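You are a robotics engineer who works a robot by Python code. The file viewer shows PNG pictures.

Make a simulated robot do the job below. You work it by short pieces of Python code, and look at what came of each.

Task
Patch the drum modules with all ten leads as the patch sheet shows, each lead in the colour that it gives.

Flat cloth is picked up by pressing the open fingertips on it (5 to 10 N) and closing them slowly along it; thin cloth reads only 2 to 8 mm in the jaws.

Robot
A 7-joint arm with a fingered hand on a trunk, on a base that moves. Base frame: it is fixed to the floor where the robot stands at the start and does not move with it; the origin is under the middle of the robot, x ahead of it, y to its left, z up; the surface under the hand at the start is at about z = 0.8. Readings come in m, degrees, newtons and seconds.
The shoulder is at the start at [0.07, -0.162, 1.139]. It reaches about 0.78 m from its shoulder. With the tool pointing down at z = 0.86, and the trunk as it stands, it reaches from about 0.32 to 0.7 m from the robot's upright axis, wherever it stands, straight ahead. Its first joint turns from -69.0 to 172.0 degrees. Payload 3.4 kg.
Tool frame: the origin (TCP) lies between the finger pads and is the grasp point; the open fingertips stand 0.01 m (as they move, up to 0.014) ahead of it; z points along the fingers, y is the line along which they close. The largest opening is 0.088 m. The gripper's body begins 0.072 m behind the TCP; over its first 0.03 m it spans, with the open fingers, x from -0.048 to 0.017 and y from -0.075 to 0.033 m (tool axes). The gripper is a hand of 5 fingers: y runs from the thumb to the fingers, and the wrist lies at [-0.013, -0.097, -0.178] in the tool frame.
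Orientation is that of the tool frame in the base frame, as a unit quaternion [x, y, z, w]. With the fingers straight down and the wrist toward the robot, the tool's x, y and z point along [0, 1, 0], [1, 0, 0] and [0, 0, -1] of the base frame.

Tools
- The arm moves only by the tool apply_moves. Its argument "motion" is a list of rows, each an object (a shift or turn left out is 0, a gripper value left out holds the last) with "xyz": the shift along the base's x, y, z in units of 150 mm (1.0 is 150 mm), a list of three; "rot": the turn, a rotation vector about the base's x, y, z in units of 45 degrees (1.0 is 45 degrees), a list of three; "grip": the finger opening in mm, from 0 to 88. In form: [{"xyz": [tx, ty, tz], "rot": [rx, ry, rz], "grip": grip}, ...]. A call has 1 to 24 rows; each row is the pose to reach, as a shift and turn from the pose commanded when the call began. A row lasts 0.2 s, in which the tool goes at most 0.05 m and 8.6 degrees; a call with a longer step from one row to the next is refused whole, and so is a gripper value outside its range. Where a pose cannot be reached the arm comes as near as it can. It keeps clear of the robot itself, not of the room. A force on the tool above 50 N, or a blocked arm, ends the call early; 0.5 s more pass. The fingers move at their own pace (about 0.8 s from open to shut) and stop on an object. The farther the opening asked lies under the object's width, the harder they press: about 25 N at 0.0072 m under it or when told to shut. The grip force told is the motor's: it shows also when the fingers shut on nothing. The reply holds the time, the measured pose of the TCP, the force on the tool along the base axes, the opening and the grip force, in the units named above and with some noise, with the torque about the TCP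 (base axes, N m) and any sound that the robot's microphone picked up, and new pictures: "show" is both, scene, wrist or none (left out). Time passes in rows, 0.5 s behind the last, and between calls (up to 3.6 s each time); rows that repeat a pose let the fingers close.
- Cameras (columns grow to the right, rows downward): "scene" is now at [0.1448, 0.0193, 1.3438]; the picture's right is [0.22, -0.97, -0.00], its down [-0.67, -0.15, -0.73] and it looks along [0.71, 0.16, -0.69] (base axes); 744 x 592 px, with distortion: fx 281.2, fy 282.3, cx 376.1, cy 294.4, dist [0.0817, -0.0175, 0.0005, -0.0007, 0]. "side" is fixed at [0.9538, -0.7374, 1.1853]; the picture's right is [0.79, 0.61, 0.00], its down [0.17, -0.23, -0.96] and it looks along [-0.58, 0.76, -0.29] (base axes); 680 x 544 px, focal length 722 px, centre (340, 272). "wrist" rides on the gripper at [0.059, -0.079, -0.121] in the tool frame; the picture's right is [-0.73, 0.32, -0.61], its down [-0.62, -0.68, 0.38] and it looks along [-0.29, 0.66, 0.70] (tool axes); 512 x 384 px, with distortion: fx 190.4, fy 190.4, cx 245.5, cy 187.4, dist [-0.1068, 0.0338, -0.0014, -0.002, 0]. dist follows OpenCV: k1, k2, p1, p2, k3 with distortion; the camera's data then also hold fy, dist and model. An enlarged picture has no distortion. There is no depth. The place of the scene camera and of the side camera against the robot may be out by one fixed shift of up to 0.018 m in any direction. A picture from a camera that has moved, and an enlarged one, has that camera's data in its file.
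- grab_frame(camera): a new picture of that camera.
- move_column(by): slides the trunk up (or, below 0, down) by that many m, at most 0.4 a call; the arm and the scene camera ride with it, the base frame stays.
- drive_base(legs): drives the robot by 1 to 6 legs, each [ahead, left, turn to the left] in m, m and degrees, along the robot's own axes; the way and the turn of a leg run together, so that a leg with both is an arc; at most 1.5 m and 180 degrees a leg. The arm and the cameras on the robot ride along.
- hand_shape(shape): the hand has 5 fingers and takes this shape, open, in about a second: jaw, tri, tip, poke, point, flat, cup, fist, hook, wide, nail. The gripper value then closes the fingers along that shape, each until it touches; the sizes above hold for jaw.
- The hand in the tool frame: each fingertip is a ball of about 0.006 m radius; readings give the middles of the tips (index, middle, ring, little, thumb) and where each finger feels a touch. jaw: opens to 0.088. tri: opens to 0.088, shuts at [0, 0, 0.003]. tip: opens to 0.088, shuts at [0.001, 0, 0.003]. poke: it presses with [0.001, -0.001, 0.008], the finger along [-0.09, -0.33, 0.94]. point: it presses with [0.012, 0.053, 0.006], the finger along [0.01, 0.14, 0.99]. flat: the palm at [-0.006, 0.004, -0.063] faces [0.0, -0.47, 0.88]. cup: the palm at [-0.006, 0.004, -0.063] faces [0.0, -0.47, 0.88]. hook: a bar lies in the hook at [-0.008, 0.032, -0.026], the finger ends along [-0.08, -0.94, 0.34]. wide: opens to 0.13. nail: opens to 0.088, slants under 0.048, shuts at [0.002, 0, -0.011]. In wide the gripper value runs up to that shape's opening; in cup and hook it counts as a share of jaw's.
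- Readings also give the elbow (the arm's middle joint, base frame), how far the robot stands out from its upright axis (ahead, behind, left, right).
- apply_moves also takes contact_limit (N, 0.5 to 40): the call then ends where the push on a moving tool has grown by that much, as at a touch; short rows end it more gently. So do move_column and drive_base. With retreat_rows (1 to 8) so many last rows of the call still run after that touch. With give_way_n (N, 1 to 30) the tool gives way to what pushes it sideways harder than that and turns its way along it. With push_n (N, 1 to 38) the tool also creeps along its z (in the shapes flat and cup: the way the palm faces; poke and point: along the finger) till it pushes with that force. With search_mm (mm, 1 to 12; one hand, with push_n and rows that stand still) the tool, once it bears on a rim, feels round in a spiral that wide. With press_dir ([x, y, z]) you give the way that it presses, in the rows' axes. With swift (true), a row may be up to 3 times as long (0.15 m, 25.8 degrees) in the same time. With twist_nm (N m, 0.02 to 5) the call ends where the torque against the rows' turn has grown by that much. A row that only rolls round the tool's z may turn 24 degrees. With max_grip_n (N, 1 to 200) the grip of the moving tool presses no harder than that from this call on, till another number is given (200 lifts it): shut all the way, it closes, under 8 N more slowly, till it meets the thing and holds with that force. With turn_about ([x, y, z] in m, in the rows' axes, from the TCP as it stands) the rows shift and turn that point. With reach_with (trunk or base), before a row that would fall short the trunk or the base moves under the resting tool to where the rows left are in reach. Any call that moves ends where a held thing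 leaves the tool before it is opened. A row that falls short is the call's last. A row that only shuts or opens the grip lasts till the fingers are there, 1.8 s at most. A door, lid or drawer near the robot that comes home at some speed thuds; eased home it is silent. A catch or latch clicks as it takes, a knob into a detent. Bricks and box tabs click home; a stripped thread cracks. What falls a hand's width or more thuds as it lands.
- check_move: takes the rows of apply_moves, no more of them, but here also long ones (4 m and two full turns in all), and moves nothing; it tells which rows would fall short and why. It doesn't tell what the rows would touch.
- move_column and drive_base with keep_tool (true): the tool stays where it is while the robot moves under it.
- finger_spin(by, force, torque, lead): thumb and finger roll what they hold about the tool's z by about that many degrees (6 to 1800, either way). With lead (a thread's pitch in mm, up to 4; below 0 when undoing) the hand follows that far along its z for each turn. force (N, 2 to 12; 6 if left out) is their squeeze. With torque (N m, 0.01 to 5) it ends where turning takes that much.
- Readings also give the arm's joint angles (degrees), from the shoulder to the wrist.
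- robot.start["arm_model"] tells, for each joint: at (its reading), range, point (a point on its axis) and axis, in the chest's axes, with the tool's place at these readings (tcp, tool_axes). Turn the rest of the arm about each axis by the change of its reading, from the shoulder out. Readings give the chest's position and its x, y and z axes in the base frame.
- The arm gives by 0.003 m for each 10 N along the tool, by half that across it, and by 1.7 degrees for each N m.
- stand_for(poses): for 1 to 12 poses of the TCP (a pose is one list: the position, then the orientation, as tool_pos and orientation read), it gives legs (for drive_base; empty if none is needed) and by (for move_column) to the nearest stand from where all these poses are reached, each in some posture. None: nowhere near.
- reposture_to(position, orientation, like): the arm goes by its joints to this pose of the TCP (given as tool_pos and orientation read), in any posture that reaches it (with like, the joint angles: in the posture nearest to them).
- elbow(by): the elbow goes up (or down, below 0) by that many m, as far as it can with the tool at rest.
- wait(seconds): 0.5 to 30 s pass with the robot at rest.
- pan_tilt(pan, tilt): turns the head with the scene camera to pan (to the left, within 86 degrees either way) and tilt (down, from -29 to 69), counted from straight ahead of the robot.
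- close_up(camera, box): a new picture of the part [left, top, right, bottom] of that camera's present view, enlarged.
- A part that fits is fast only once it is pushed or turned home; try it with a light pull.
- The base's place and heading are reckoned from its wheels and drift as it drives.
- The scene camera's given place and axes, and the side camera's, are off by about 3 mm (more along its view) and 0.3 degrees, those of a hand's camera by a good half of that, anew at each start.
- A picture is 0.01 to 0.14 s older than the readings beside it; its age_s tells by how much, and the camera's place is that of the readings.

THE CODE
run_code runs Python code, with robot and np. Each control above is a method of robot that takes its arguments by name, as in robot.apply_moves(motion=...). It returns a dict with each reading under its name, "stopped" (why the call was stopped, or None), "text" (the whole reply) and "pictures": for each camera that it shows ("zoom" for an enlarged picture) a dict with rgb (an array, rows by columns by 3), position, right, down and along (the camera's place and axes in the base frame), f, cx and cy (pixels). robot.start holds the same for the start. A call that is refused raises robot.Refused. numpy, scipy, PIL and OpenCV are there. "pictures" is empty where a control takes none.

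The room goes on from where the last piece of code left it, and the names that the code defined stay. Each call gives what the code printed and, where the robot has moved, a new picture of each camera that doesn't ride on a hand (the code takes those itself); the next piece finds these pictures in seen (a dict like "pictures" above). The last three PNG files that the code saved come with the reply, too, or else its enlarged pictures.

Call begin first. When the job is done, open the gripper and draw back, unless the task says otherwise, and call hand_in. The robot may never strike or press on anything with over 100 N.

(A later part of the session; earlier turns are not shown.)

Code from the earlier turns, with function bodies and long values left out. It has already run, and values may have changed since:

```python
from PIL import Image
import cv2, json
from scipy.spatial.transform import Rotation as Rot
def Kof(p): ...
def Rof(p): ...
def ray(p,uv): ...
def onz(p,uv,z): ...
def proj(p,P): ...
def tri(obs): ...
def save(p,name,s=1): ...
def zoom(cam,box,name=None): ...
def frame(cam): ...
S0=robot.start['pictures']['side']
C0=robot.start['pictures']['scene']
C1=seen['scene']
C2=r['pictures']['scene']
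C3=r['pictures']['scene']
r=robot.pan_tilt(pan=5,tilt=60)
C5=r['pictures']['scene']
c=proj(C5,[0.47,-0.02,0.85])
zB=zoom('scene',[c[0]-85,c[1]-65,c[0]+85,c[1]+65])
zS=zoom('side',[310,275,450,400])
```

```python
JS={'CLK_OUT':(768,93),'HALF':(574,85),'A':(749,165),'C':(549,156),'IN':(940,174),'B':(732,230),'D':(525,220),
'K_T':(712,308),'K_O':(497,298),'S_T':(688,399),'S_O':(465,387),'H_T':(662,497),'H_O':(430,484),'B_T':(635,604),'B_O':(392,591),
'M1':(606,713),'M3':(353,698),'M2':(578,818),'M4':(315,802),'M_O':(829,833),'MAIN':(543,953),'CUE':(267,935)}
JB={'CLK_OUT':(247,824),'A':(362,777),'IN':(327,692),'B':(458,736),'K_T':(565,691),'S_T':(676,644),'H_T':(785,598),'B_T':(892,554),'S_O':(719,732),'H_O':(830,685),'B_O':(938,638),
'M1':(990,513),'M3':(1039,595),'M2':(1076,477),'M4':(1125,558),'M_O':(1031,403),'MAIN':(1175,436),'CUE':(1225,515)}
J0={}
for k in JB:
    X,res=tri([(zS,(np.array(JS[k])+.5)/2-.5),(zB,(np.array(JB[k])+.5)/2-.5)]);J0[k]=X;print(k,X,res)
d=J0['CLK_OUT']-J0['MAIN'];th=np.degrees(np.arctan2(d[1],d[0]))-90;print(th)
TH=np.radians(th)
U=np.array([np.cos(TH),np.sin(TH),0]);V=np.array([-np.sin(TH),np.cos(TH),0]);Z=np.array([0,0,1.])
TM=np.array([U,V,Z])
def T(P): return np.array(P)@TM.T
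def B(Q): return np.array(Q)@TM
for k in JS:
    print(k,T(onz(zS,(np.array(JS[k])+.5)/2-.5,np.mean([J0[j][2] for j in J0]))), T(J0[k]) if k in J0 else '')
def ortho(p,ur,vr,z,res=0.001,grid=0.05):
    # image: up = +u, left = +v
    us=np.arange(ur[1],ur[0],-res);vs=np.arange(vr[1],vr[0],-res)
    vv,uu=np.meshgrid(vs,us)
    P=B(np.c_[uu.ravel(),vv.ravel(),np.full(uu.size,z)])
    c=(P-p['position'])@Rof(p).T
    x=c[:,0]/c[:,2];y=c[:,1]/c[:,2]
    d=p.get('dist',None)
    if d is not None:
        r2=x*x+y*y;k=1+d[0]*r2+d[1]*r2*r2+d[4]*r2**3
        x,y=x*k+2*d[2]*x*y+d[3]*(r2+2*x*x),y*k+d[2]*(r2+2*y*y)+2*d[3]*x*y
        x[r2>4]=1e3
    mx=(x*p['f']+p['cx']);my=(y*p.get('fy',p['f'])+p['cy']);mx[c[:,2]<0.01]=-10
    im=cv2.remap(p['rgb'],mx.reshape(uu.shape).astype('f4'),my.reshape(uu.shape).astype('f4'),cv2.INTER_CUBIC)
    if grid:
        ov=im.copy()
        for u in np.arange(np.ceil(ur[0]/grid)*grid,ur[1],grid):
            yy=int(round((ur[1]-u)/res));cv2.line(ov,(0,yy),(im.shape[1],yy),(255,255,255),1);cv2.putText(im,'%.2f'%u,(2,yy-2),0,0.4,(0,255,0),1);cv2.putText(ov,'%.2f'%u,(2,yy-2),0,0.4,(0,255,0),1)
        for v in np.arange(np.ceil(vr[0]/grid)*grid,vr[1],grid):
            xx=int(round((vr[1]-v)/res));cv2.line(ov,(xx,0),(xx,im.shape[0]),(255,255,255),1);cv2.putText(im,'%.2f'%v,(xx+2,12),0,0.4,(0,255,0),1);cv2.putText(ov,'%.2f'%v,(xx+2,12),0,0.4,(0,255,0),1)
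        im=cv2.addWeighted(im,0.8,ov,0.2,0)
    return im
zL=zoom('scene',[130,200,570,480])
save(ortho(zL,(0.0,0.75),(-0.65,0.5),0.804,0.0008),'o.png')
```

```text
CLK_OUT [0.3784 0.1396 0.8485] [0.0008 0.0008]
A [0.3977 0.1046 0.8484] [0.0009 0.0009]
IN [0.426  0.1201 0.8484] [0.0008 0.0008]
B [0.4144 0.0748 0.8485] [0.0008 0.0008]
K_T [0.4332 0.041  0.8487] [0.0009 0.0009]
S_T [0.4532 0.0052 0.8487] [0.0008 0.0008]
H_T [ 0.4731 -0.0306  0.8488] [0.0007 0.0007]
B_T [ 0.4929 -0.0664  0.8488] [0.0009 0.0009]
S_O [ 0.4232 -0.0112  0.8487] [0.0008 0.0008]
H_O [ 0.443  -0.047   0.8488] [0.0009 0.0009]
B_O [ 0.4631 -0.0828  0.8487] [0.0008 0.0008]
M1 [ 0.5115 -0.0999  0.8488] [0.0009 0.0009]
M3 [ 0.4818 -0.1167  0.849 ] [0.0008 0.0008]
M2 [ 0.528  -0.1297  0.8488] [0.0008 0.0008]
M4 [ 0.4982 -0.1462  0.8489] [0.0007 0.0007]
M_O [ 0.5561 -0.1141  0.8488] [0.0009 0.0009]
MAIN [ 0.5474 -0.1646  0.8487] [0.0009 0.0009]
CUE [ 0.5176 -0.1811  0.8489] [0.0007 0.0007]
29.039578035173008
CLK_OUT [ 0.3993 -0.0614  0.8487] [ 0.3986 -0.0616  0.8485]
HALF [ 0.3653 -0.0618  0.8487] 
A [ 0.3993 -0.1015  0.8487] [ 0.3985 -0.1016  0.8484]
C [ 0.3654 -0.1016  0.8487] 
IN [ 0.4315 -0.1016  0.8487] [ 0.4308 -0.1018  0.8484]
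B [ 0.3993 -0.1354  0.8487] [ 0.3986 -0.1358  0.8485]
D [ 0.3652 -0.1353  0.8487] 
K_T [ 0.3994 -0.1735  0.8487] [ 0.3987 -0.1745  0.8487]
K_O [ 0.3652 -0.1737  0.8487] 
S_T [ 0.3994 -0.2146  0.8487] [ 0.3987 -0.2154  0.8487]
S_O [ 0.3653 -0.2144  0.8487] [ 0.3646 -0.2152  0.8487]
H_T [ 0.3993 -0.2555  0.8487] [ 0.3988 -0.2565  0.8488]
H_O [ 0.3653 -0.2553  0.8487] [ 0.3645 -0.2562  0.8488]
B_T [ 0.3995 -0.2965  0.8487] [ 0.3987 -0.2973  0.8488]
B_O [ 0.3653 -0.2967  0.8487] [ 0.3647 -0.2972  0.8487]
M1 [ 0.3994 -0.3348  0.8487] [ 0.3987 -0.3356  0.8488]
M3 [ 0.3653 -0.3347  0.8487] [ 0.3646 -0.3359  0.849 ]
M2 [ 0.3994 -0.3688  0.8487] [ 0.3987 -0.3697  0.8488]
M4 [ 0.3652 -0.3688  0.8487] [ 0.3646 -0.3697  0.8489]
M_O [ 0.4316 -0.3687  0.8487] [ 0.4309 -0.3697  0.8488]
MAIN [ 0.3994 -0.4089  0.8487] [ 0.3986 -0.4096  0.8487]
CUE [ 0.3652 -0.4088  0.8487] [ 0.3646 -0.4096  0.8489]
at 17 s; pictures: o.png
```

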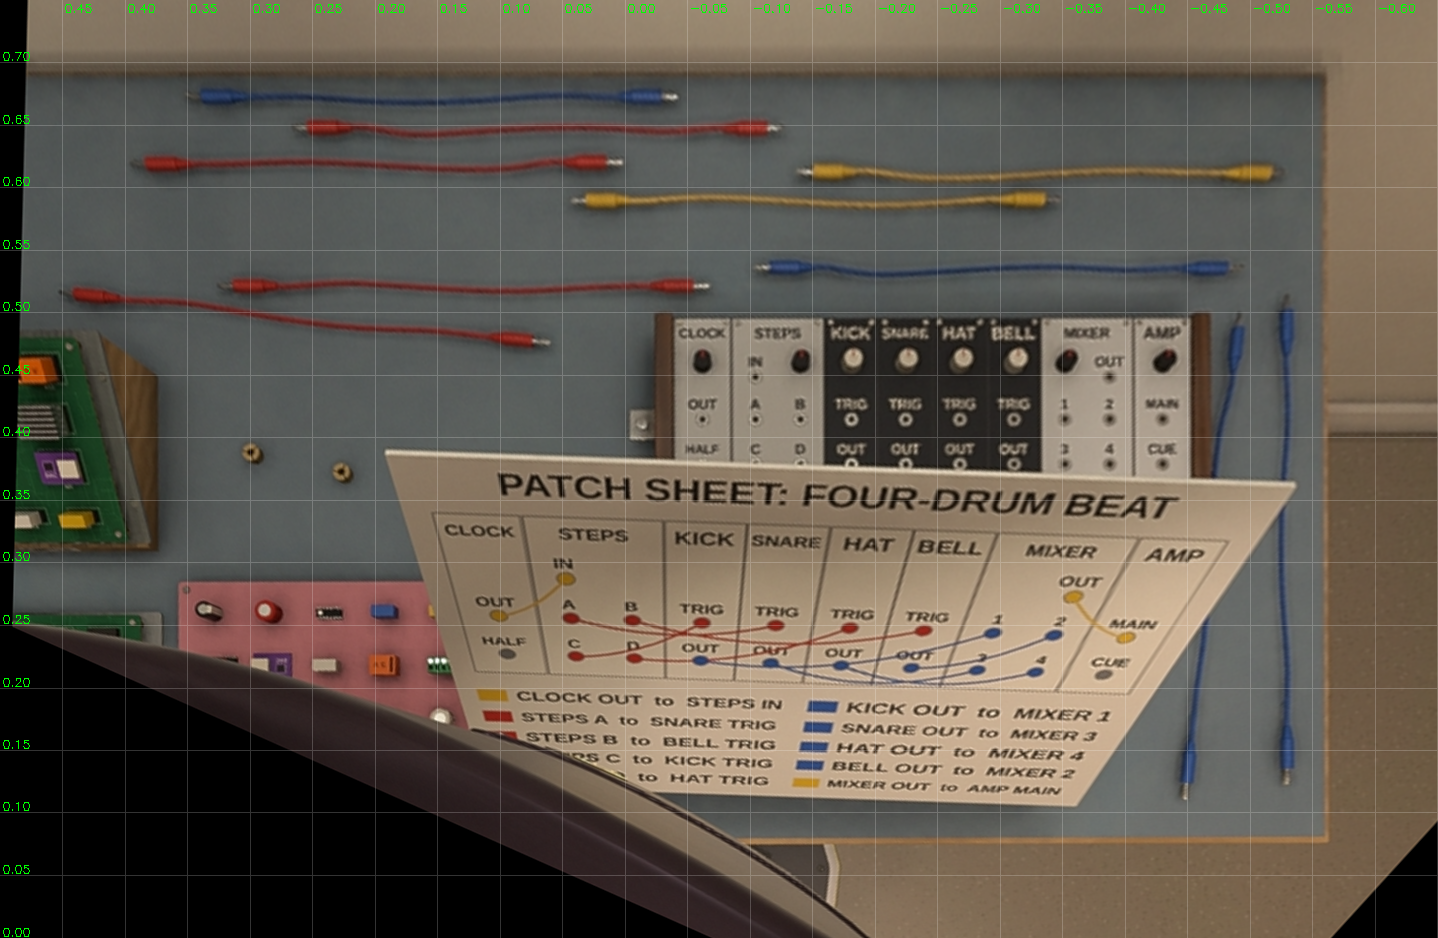

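```python
def tool(r): return np.array(r['tool_pos']),Rot.from_quat(r['orientation']).as_matrix()
r=robot.pan_tilt(pan=-15,tilt=30)
ims=[]
for sh in ['tip','nail','tri']:
    r=robot.hand_shape(shape=sh);print(sh,'open',r['fingertips'])
    for g in [30,11]:
        r=robot.apply_moves(motion=[{'grip':g}]*2);print(sh,g,r['grip_width'],r['fingertips'])
    f=frame('scene');c=proj(f,np.array(r['tool_pos'])+[-0.03,0,0.06])
    z=zoom('scene',[c[0]-75,c[1]-60,c[0]+75,c[1]+60])
    w=frame('wrist')
    ims.append(np.hstack([z['rgb'],cv2.resize(w['rgb'],(789,592))]))
save(np.vstack(ims),'h.png')
```

```text
tip open [[0.0002, 0.0492, 0.0024], [-0.0076, -0.0036, -0.038], [-0.0212, -0.0056, -0.0443], [-0.0312, -0.0076, -0.0459], [0.0, -0.0508, 0.0004]]
tip 30 0.0306 [[0.0003, 0.0215, 0.0028], [-0.0069, -0.0026, -0.0393], [-0.0212, -0.0058, -0.0459], [-0.0308, -0.0075, -0.052], [0.0003, -0.0218, 0.0018]]
tip 11 0.0081 [[0.0018, 0.011, 0.0036], [-0.0075, -0.0038, -0.0404], [-0.0201, -0.0058, -0.0474], [-0.0308, -0.0075, -0.052], [0.0005, -0.0118, 0.0034]]
Traceback (most recent call last):
  File "code7", line 12, in <module>
    ims.append(np.hstack([z['rgb'],cv2.resize(w['rgb'],(789,592))]))
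               ~~~~~~~~~^^^^^^^^^^^^^^^^^^^^^^^^^^^^^^^^^^^^^^^^^^^
ValueError: all the input array dimensions except for the concatenation axis must match exactly, but along dimension 0, the array at index 0 has size 590 and the array at index 1 has size 592
at 23 s; pictures: scene, side, 029_zoom.png
```

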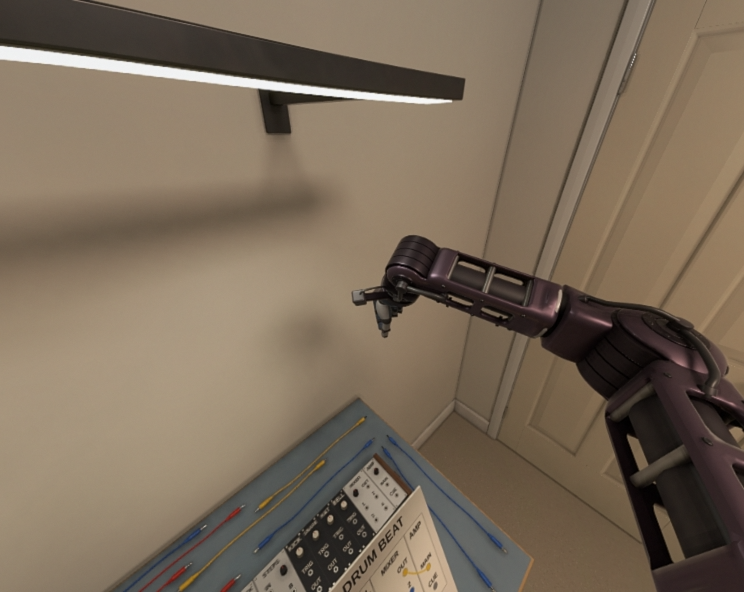

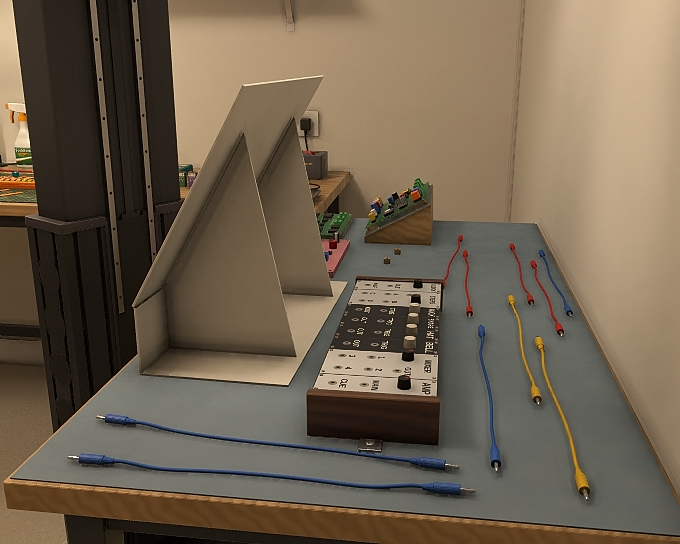

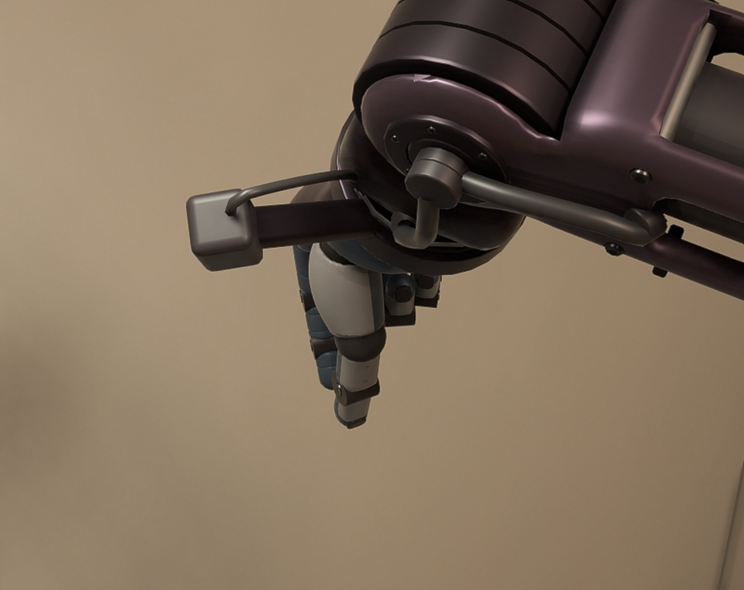

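```python
CL1=seen['scene']
r=robot.move_column(by=-0.27)
r=robot.pan_tilt(pan=-5,tilt=0);CL2=r['pictures']['scene']
def stack(ims,cols=2,size=(680,544)):
    ims=[cv2.resize(i['rgb'] if isinstance(i,dict) else i,size,interpolation=cv2.INTER_CUBIC) for i in ims]
    while len(ims)%cols: ims.append(np.zeros_like(ims[0]))
    return np.vstack([np.hstack(ims[i:i+cols]) for i in range(0,len(ims),cols)])
def zat(cam,P,half,p=None):
    if p is None: p=S0 if cam=='side' else frame(cam)
    c=proj(p,P);H,W=p['rgb'].shape[:2];hw=half;hh=half*H/W
    x=np.clip(c[0],hw,W-hw);y=np.clip(c[1],hh,H-hh)
    return zoom(cam,[round(x-hw),round(y-hh),round(x+hw),round(y+hh)])
ims=[]
for sh in ['tip','nail','tri']:
    r=robot.hand_shape(shape=sh);print(sh,'open',r['fingertips'])
    for g in [30,11]:
        r=robot.apply_moves(motion=[{'grip':g}]*2);print(sh,g,r['grip_width'],r['fingertips'])
    r=robot.wait(seconds=1);print(sh,g,r['grip_width'],r['fingertips'])
    ims.append(zat('side',np.array(r['tool_pos'])+[-0.02,0,0.05],90))
    ims.append(frame('wrist'))
save(stack(ims),'h.png')
```

```text
tip open [[0.0, 0.0469, 0.0036], [-0.0075, -0.0038, -0.0404], [-0.0201, -0.0058, -0.0474], [-0.0308, -0.0075, -0.052], [0.0003, -0.0502, 0.0014]]
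tip 30 0.031 [[-0.0002, 0.0205, 0.0029], [-0.0066, -0.0033, -0.039], [-0.0193, -0.0063, -0.0452], [-0.0301, -0.0077, -0.052], [0.0004, -0.0209, 0.0023]]
tip 11 0.0108 [[0.0008, 0.0106, 0.0046], [-0.0068, -0.0031, -0.04], [-0.0209, -0.0064, -0.0456], [-0.0316, -0.0071, -0.0517], [0.0001, -0.012, 0.0024]]
tip 11 0.0107 [[0.0008, 0.0106, 0.0046], [-0.0068, -0.0031, -0.04], [-0.0209, -0.0064, -0.0456], [-0.0316, -0.0071, -0.0517], [0.0001, -0.012, 0.0024]]
nail open [[-0.0006, 0.0494, 0.0021], [-0.0078, -0.0027, -0.0402], [-0.0209, -0.0064, -0.0456], [-0.0316, -0.0071, -0.0517], [0.0006, -0.0498, 0.002]]
nail 30 0.0298 [[0.0006, 0.0205, -0.0105], [-0.0071, -0.0035, -0.0386], [-0.0209, -0.0064, -0.0456], [-0.0302, -0.0067, -0.052], [0.0008, -0.0204, -0.0114]]
nail 11 0.0113 [[0.0029, 0.0121, -0.0107], [-0.0069, -0.0022, -0.0403], [-0.0195, -0.006, -0.0461], [-0.0302, -0.0067, -0.052], [0.0016, -0.0131, -0.0106]]
nail 11 0.0115 [[0.0029, 0.0121, -0.0107], [-0.0069, -0.0022, -0.0403], [-0.0195, -0.006, -0.0461], [-0.0302, -0.0067, -0.052], [0.0016, -0.0131, -0.0106]]
tri open [[0.0073, 0.0482, 0.0027], [-0.0076, 0.0456, 0.0028], [-0.0195, -0.006, -0.0461], [-0.0302, -0.0067, -0.052], [0.0011, -0.0477, 0.002]]
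tri 30 0.0278 [[0.0075, 0.0201, 0.0035], [-0.0073, 0.0212, 0.0036], [-0.0211, -0.0063, -0.0476], [-0.0309, -0.0073, -0.0513], [0.0001, -0.0218, 0.003]]
tri 11 0.0102 [[0.0073, 0.0118, 0.0027], [-0.0083, 0.0108, 0.0034], [-0.0211, -0.0063, -0.0476], [-0.0309, -0.0073, -0.0513], [0.0002, -0.0103, 0.0022]]
tri 11 0.0105 [[0.006, 0.0119, 0.003], [-0.0083, 0.0108, 0.0034], [-0.0201, -0.0061, -0.0452], [-0.0309, -0.0073, -0.0513], [-0.0001, -0.0122, 0.0024]]
at 44 s; pictures: scene, side, h.png
```

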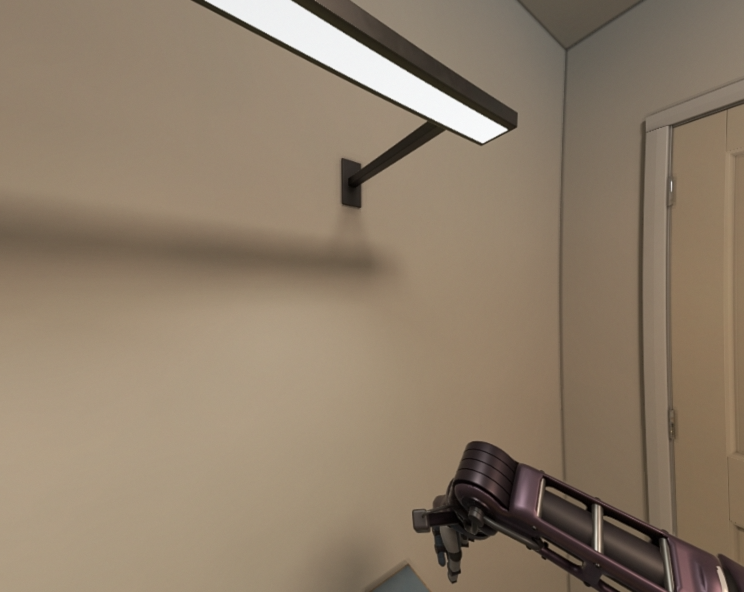

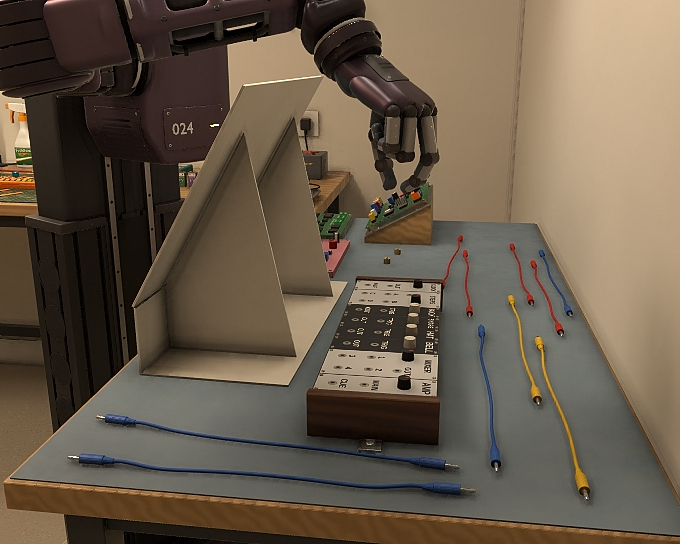

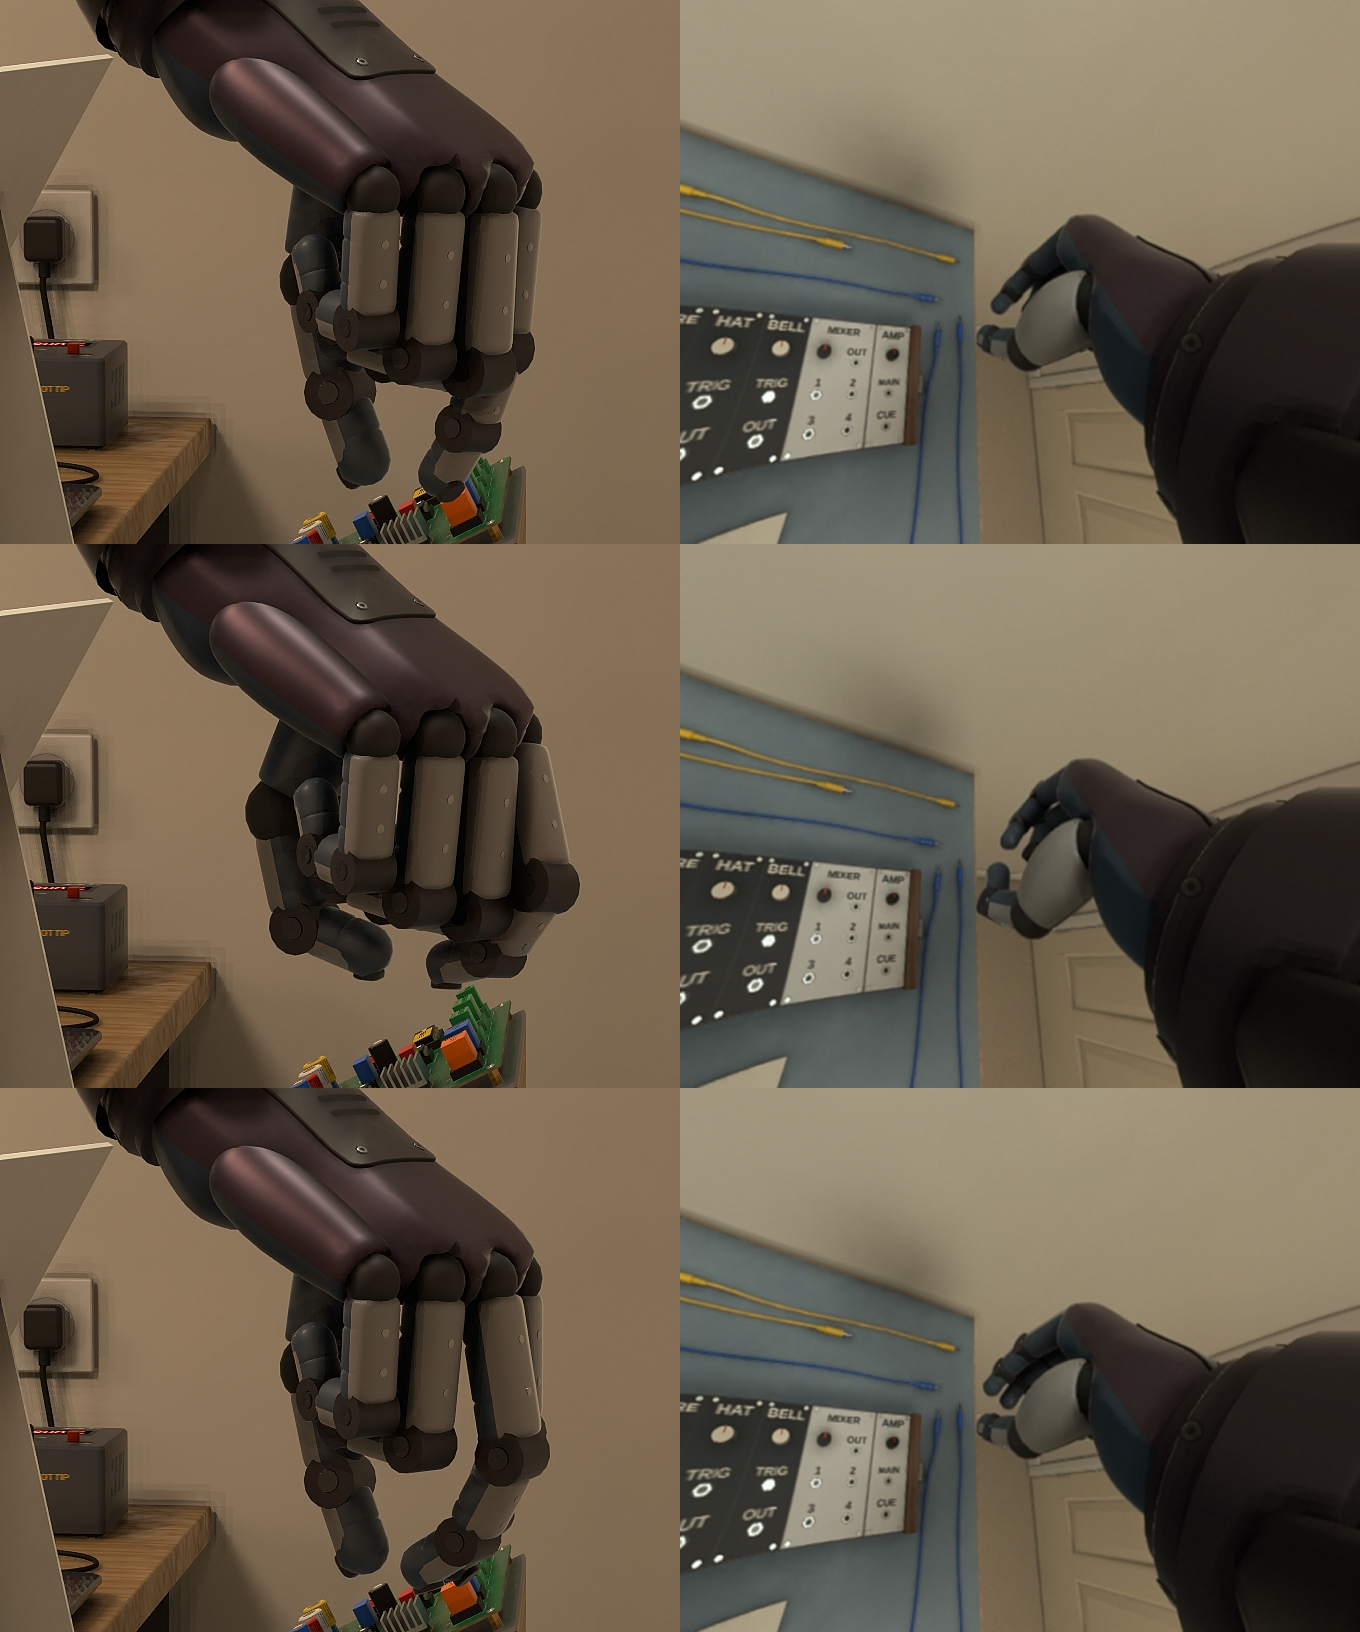

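```python
print('lamp end',T(tri([(CL1,(463,99)),(CL2,(517,127))])[0]),tri([(CL1,(463,99)),(CL2,(517,127))])[1])
print('wall plate',T(tri([(CL1,(290,133)),(CL2,(361,208))])[0]))
zP=zoom('side',[405,440,505,520]);save(zP,'z.png',2)
zQ=zoom('side',[120,60,360,400]);save(zQ,'z2.png',2)
AM=robot.start['arm_model']
Q0=np.radians(AM['at']);AP=np.array(AM['point']);AA=np.array(AM['axis']);AA/=np.linalg.norm(AA,axis=1)[:,None]
QR=np.radians(AM['range']);TCP0=np.array(AM['tcp']);TR0=Rot.from_matrix(np.array(AM['tool_axes']).T).as_matrix()
def rodr(a,t):
    K=np.array([[0,-a[2],a[1]],[a[2],0,-a[0]],[-a[1],a[0],0]]);return np.eye(3)+np.sin(t)*K+(1-np.cos(t))*K@K
def fk(q):
    R=np.eye(3);t=np.zeros(3);pts=[];ax=[]
    for i in range(7):
        pts.append(R@AP[i]+t);ax.append(R@AA[i])
        Ri=rodr(AA[i],q[i]-Q0[i]);ti=AP[i]-Ri@AP[i]
        t=R@ti+t;R=R@Ri
    return R@TCP0+t,R@TR0,np.array(pts),np.array(ax)
r=robot.wait(seconds=0.5)
p,R,pts,ax=fk(np.radians(r['joint angles']));Rc=np.array(r['chest axes']).T
print(Rc@p+r['chest position'],r['tool_pos'],Rc@pts[3]+r['chest position'],r['elbow'])
print(np.linalg.norm(np.diff(AP,axis=0),axis=1))
for i in range(6): print(i,AA[i]@AA[i+1], np.cross(AA[i],AA[i+1])@(AP[i+1]-AP[i]))
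print(robot.check_move(motion=[{'xyz':[0,0,-0.3]}]))
```

```text
lamp end [ 0.3671 -0.4932  1.7045] [0.001 0.001]
wall plate [ 0.6981 -0.4275  1.6644]
[ 0.5864 -0.1584  1.0656] [0.5855, -0.1611, 1.0642] [ 0.3111 -0.3564  1.1904] [0.3103, -0.355, 1.1896]
[0.0666 0.0927 0.2181 0.0883 0.1775 0.055 ]
0 5.099791243734212e-07 -3.437059306464632e-07
1 -3.53676524748805e-05 -4.1092844465707064e-05
2 3.256071333567268e-05 -0.02846813278996486
3 7.823158364123853e-05 -0.028517457678633378
4 4.799933693668409e-07 1.571191395461462e-05
5 -3.083083736567239e-05 -4.991209361258627e-05
{'stopped': None, 'text': 'every row is in reach\nfingertips at the last pose, as now bent (base frame): [[0.598, -0.155, 1.015], [0.598, -0.17, 1.016], [0.581, -0.183, 1.065], [0.58, -0.193, 1.071], [0.575, -0.162, 1.017]]', 'every row is in reach': '', 'fingertips at the last pose, as now bent (base frame)': [[0.598, -0.155, 1.015], [0.598, -0.17, 1.016], [0.581, -0.183, 1.065], [0.58, -0.193, 1.071], [0.575, -0.162, 1.017]], 'pictures': {}}
at 45 s; pictures: scene, side, z.png, z2.png
```

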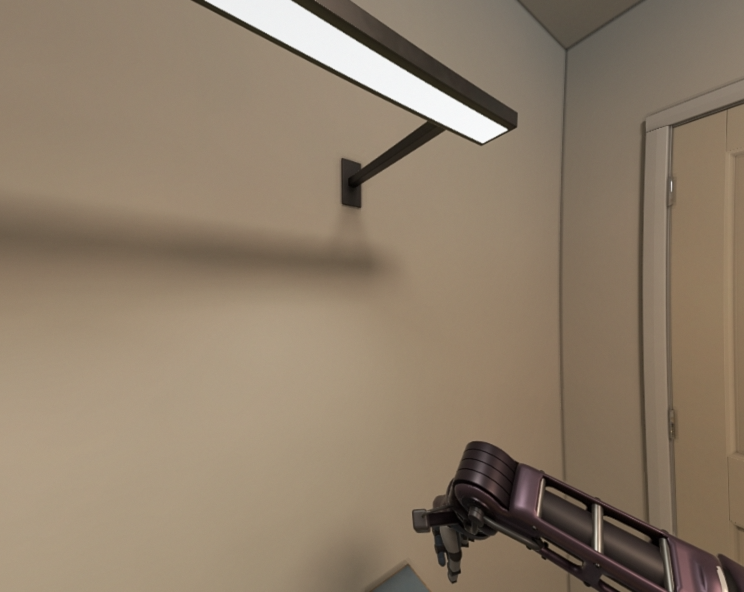

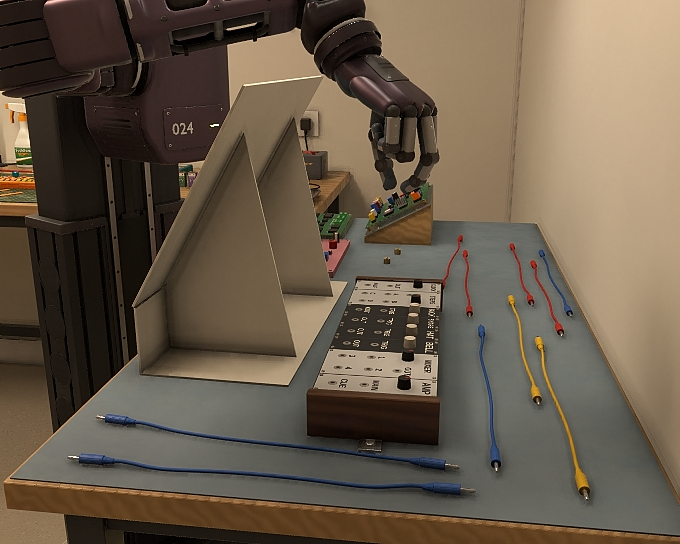

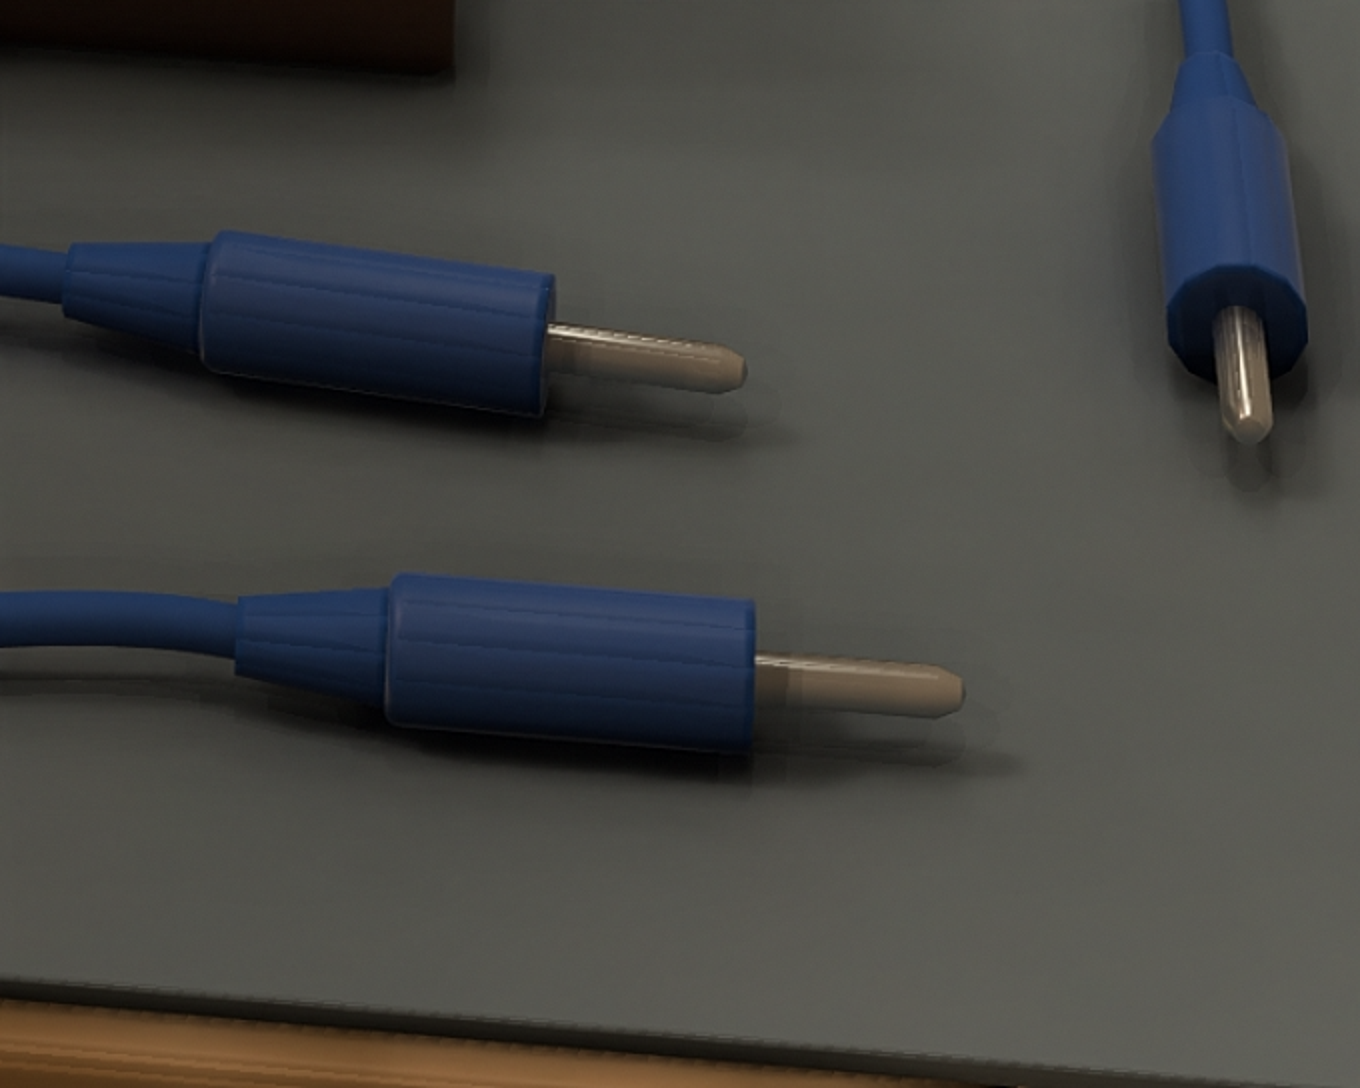

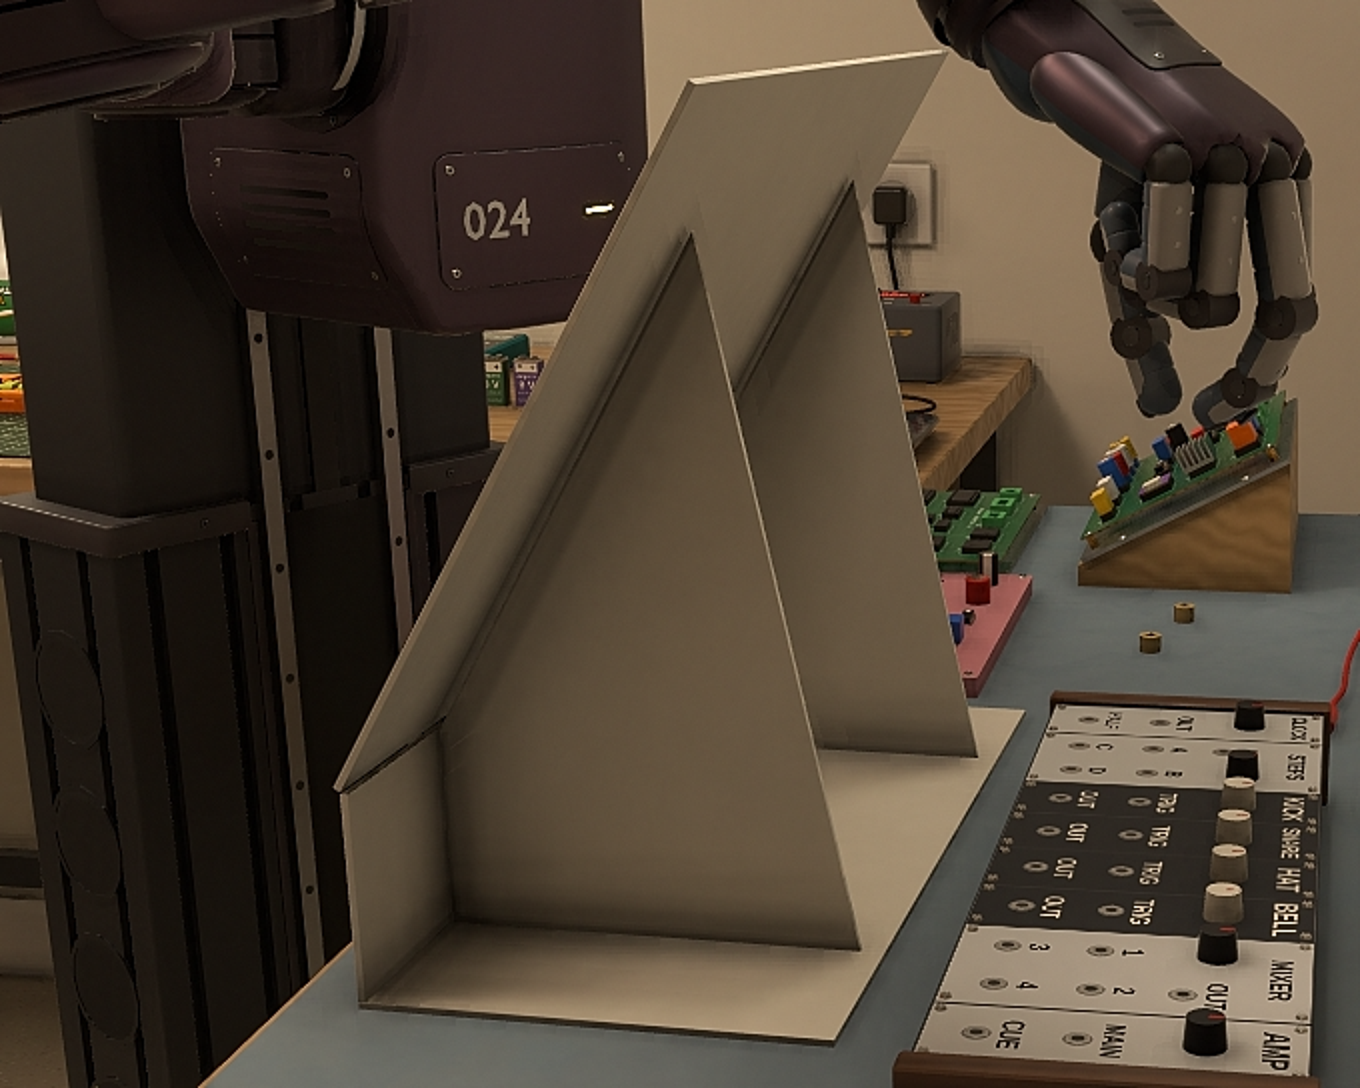

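```python
def h2(uv): return (np.array(uv,float)+.5)/2-.5
for n,uv in [('tip',(965,692)),('face',(754,676)),('back',(392,650)),('taper end',(238,636))]:
    print(n,T(onz(zP,h2(uv),0.8055)))
P=onz(zP,h2((754,676)),0.8055);d=(P-zP['position'])@zP['along'];print('dia',152/2*d/zP['f'],'pin',55/2*d/zP['f'],'cable',54/2*d/zP['f'])
for n,uv in [('foot fr',(360,1005)),('foot br',(835,1042)),('foot bl',(1025,709)),('brace1',(860,948)),('brace1f',(456,920)),('brace2',(977,756))]:
    print(n,T(onz(zQ,h2(uv),0.802)))
print('top right',T(tri([(zQ,h2((692,81))),(C0,(635,301))])[0]),'top left',T(tri([(zQ,h2((945,52))),(C0,(120,407))])[0]))
def onv(p,uv,v):
    d=T(ray(p,uv));o=T(p['position']);return o+d*(v-o[1])/d[1]
print('low edge',onv(zQ,h2((338,790)),-0.327),'brace top',onv(zQ,h2((692,232)),-0.25))
for n,uv in [('case fr',(307,437)),('case br',(438,446))]: print(n,T(onz(S0,uv,0.8)))
```

```text
tip [ 0.5152 -0.5244  0.8055]
face [ 0.5013 -0.5245  0.8055]
back [ 0.4772 -0.525   0.8055]
taper end [ 0.4669 -0.5249  0.8055]
dia 0.010190652183705158 pin 0.0036874070401564716 cable 0.0036203632757899904
foot fr [ 0.107  -0.3228  0.802 ]
foot br [ 0.2982 -0.3281  0.802 ]
foot bl [0.3127 0.0973 0.802 ]
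brace1 [ 0.2896 -0.2395  0.802 ]
brace1f [ 0.1126 -0.2352  0.802 ]
brace2 [0.299  0.0135 0.802 ]
top right [ 0.257  -0.3341  1.1538] top left [0.273  0.0852 1.1526]
low edge [ 0.1077 -0.327   0.8928] brace top [ 0.2323 -0.25    1.0954]
case fr [ 0.3431 -0.4423  0.8   ]
case br [ 0.4799 -0.4406  0.8   ]
at 45 s; pictures: none, as the robot has not moved
```

```python
r=robot.move_column(by=0.2)
r=robot.pan_tilt(pan=86,tilt=68);Ca=r['pictures']['scene']
r=robot.pan_tilt(pan=-86,tilt=68);Cb=r['pictures']['scene']
a=ortho(Ca,(-1.6,0.8),(-1.8,1.8),0,0.003,0.2);b=ortho(Cb,(-1.6,0.8),(-1.8,1.8),0,0.003,0.2)
a[:,600:]=b[:,600:]
save(a,'o.png');save(Ca,'a.png')
```

```text
at 53 s; pictures: scene, side, o.png, a.png
```

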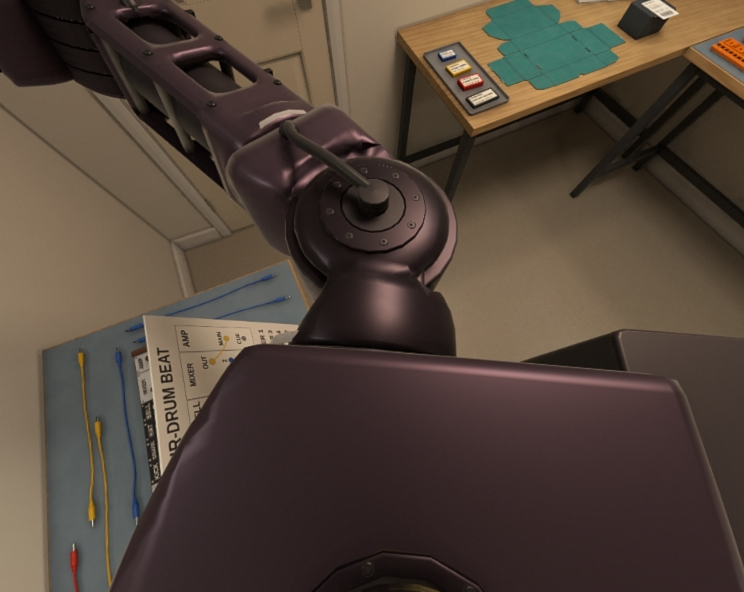

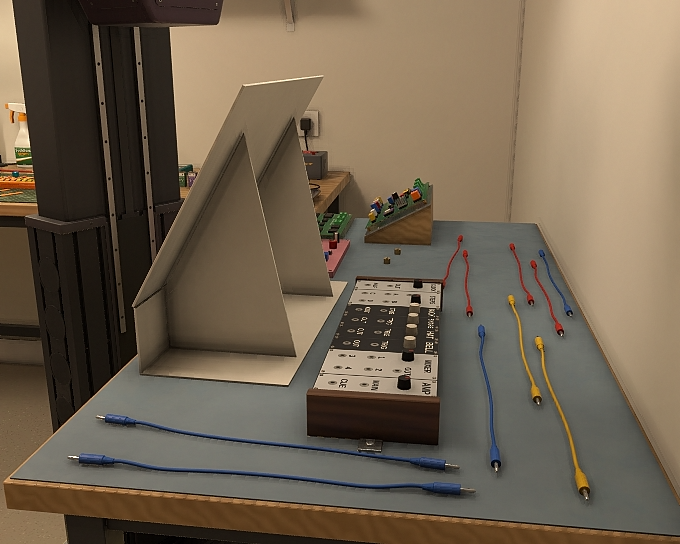

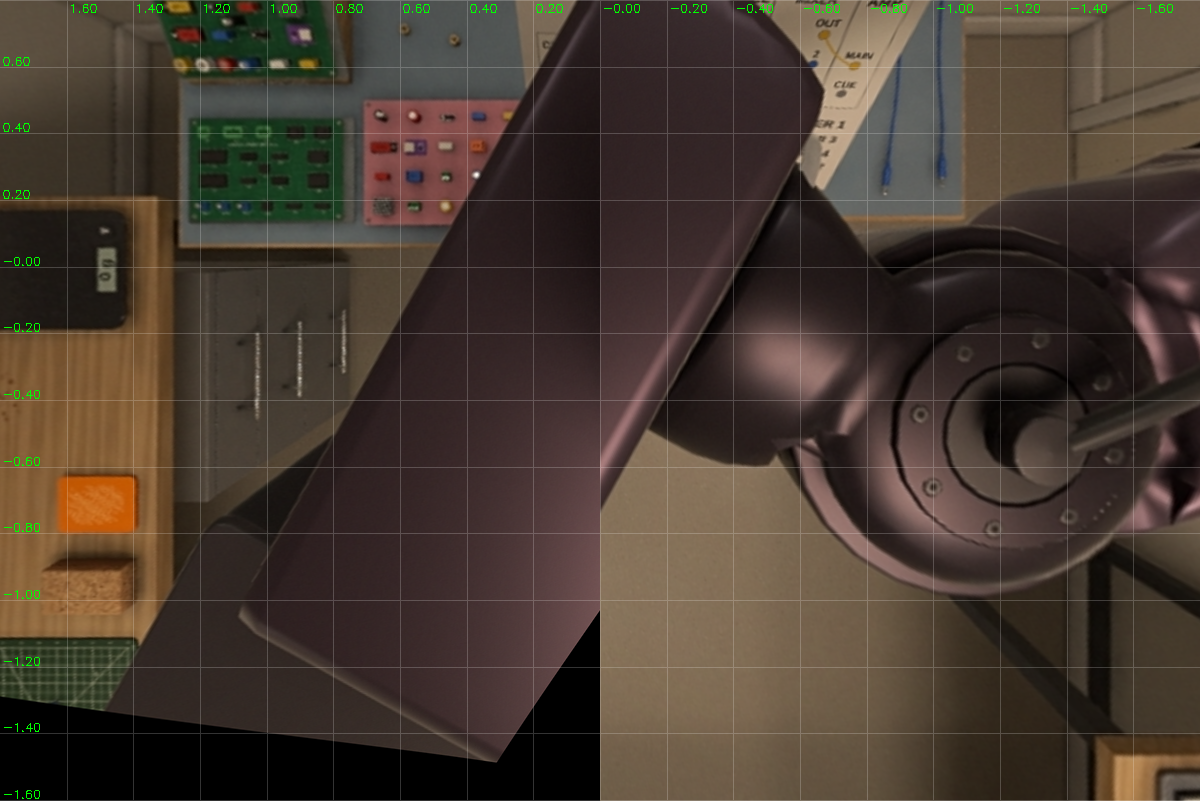

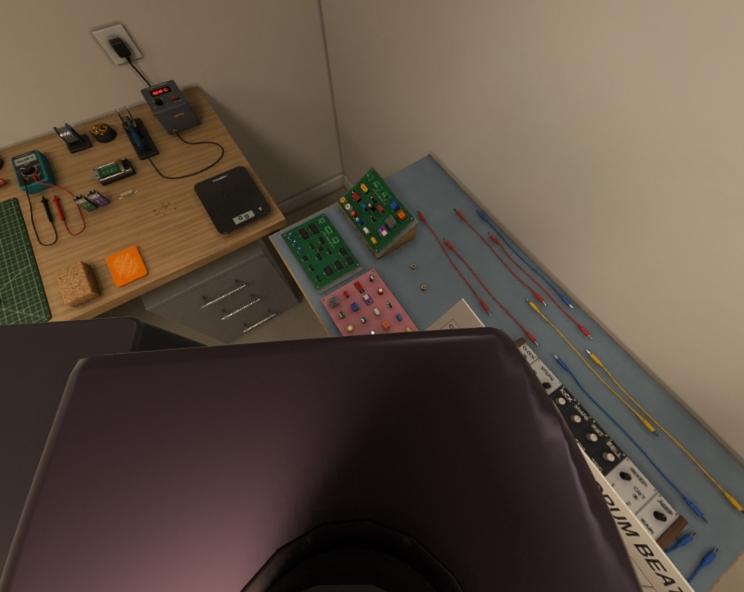

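```python
ST={}
def upd(r):
    if 'tool_pos' in r: ST['r']=r
    return r
def cur():
    return tool(ST['r'])
def rest(s=0.5): return upd(robot.wait(seconds=s))
def mkrows(way,p0,R0,step=0.03,ang=7.0,hold=0,grip=None):
    rows=[];pa,Ra=p0,R0
    for pb,Rb in way:
        pb=np.array(pb,float);Rb=Ra if Rb is None else Rb
        rv=Rot.from_matrix(Rb@Ra.T).as_rotvec()
        n=max(1,int(np.ceil(max(np.linalg.norm(pb-pa)/step,np.degrees(np.linalg.norm(rv))/ang))))
        for i in range(1,n+1):
            rows.append((pa+(pb-pa)*i/n,Rot.from_rotvec(rv*i/n).as_matrix()@Ra))
        pa,Ra=pb,Rb
    return rows+[rows[-1]]*hold
def torow(p,R,p0,R0,grip=None):
    d={'xyz':[float(x) for x in (p-p0)/0.15],'rot':[float(x) for x in Rot.from_matrix(R@R0.T).as_rotvec()/np.radians(45)]}
    if grip is not None: d['grip']=float(grip)
    return d
def sync():
    ST['cmd']=cur()
def brief(r):
    p,R=tool(r)
    print('t=%.0f'%r['clock'],'tcp',T(p),'F',T(r['force']).round(1),'w %.4f g %.1f'%(r['grip_width'],r['grasp_force']),'elb',T(r['elbow']).round(3),'q',r['joint angles'],'STOP '+str(r['stopped']) if r['stopped'] else '')
def go(way,step=0.03,ang=7.0,hold=0,grip=None,quiet=False,**kw):
    p0,R0=ST['cmd'];rows=mkrows(way,p0,R0,step,ang,hold)
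    while rows:
        ch,rows=rows[:24],rows[24:]
        r=upd(robot.apply_moves(motion=[torow(p,R,p0,R0,grip) for p,R in ch],**kw))
        pm,Rm=tool(r)
        if r['stopped'] or np.linalg.norm(pm-ch[-1][0])>0.008:
            print('!!',r['text']);sync();return r
        p0,R0=ch[-1];ST['cmd']=(p0,R0)
    if not quiet: brief(r)
    return r
def chk(way):
    p0,R0=ST['cmd'];rows=mkrows(way,p0,R0,0.1,20)
    return robot.check_move(motion=[torow(p,R,p0,R0) for p,R in rows[:24]])['text']
def Rz(d): return Rot.from_rotvec([0,0,np.radians(d)]).as_matrix()
upd(robot.hand_shape(shape='tip'));rest();sync()
p,R=cur();print(T(p))
P1=B([0.47,-0.52,1.27])
print(chk([(P1,Rz(29)@R)]))
r=go([(P1,Rz(29)@R)],grip=10)
r=upd(robot.move_column(by=-0.17));sync();brief(r)
H=[]
z=zat('side',cur()[0]+[0,0,0.07],170);H.append((z,cur()));save(z,'z.png',2)
```

```text
[ 0.4344 -0.4274  1.265 ]
would fall short: row 2 (row 2: joint 7 at its end (1 is at the shoulder); short by 0.026 m and 8.0 degrees; another posture of the arm reaches the last pose; with reach_with the robot looks for a place from which the rows are in reach)
fingertips at the last pose, as now bent (base frame): [[0.706, -0.202, 1.267], [0.664, -0.233, 1.309], [0.668, -0.247, 1.315], [0.672, -0.256, 1.321], [0.619, -0.25, 1.268]]
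!! clock: 55.9
tool_pos: [0.6407, -0.2091, 1.2697]
orientation: [0.565, 0.825, 0.001, 0.001]
force: [-0.3, -1.0, -0.3]
wrist_torque: [0.0, 0.0, -0.01]
grip_width: 0.0149
grasp_force: 14.1
shape: tip
fingertips: [[0.001, 0.0071, 0.0014], [-0.0068, -0.0033, -0.0398], [-0.0206, -0.0059, -0.047], [-0.0309, -0.0073, -0.0513], [0.0012, -0.0109, 0.0019]]
joint angles: [96.0, 42.6, -84.2, 70.6, -94.0, 64.0, -172.3]
elbow: [0.3149, -0.3511, 1.3976]
out of reach, approached as far as the arm can: row 4 (row 4: joint 7 at its end (1 is at the shoulder); short by 0.006 m and 2.0 degrees)
joints allow a turn about the tool's z of: [90.0, 0.0]
trunk travel left (down, up): [-0.865, 0.075]
robot x, y, heading: [-0.0008, -0.0009, -0.2]
stands out: [0.682, 0.261, 0.261, 0.417]
chest position: [0.0011, -0.0018, 1.3692]
chest axes: [[1.0, 0.0, -0.0009], [0.0, 1.0, 0.0017], [0.0009, -0.0017, 1.0]]
head pan, tilt: [-86.0, 68.0]
t=58 tcp [ 0.4594 -0.4956  1.0997] F [0.3 0.7 0. ] w 0.0115 g 0.1 elb [ 0.108 -0.459  1.225] q [95.4, 42.6, -83.2, 70.5, -94.5, 64.4, -172.4]
at 58 s; pictures: scene, side, z.png
```

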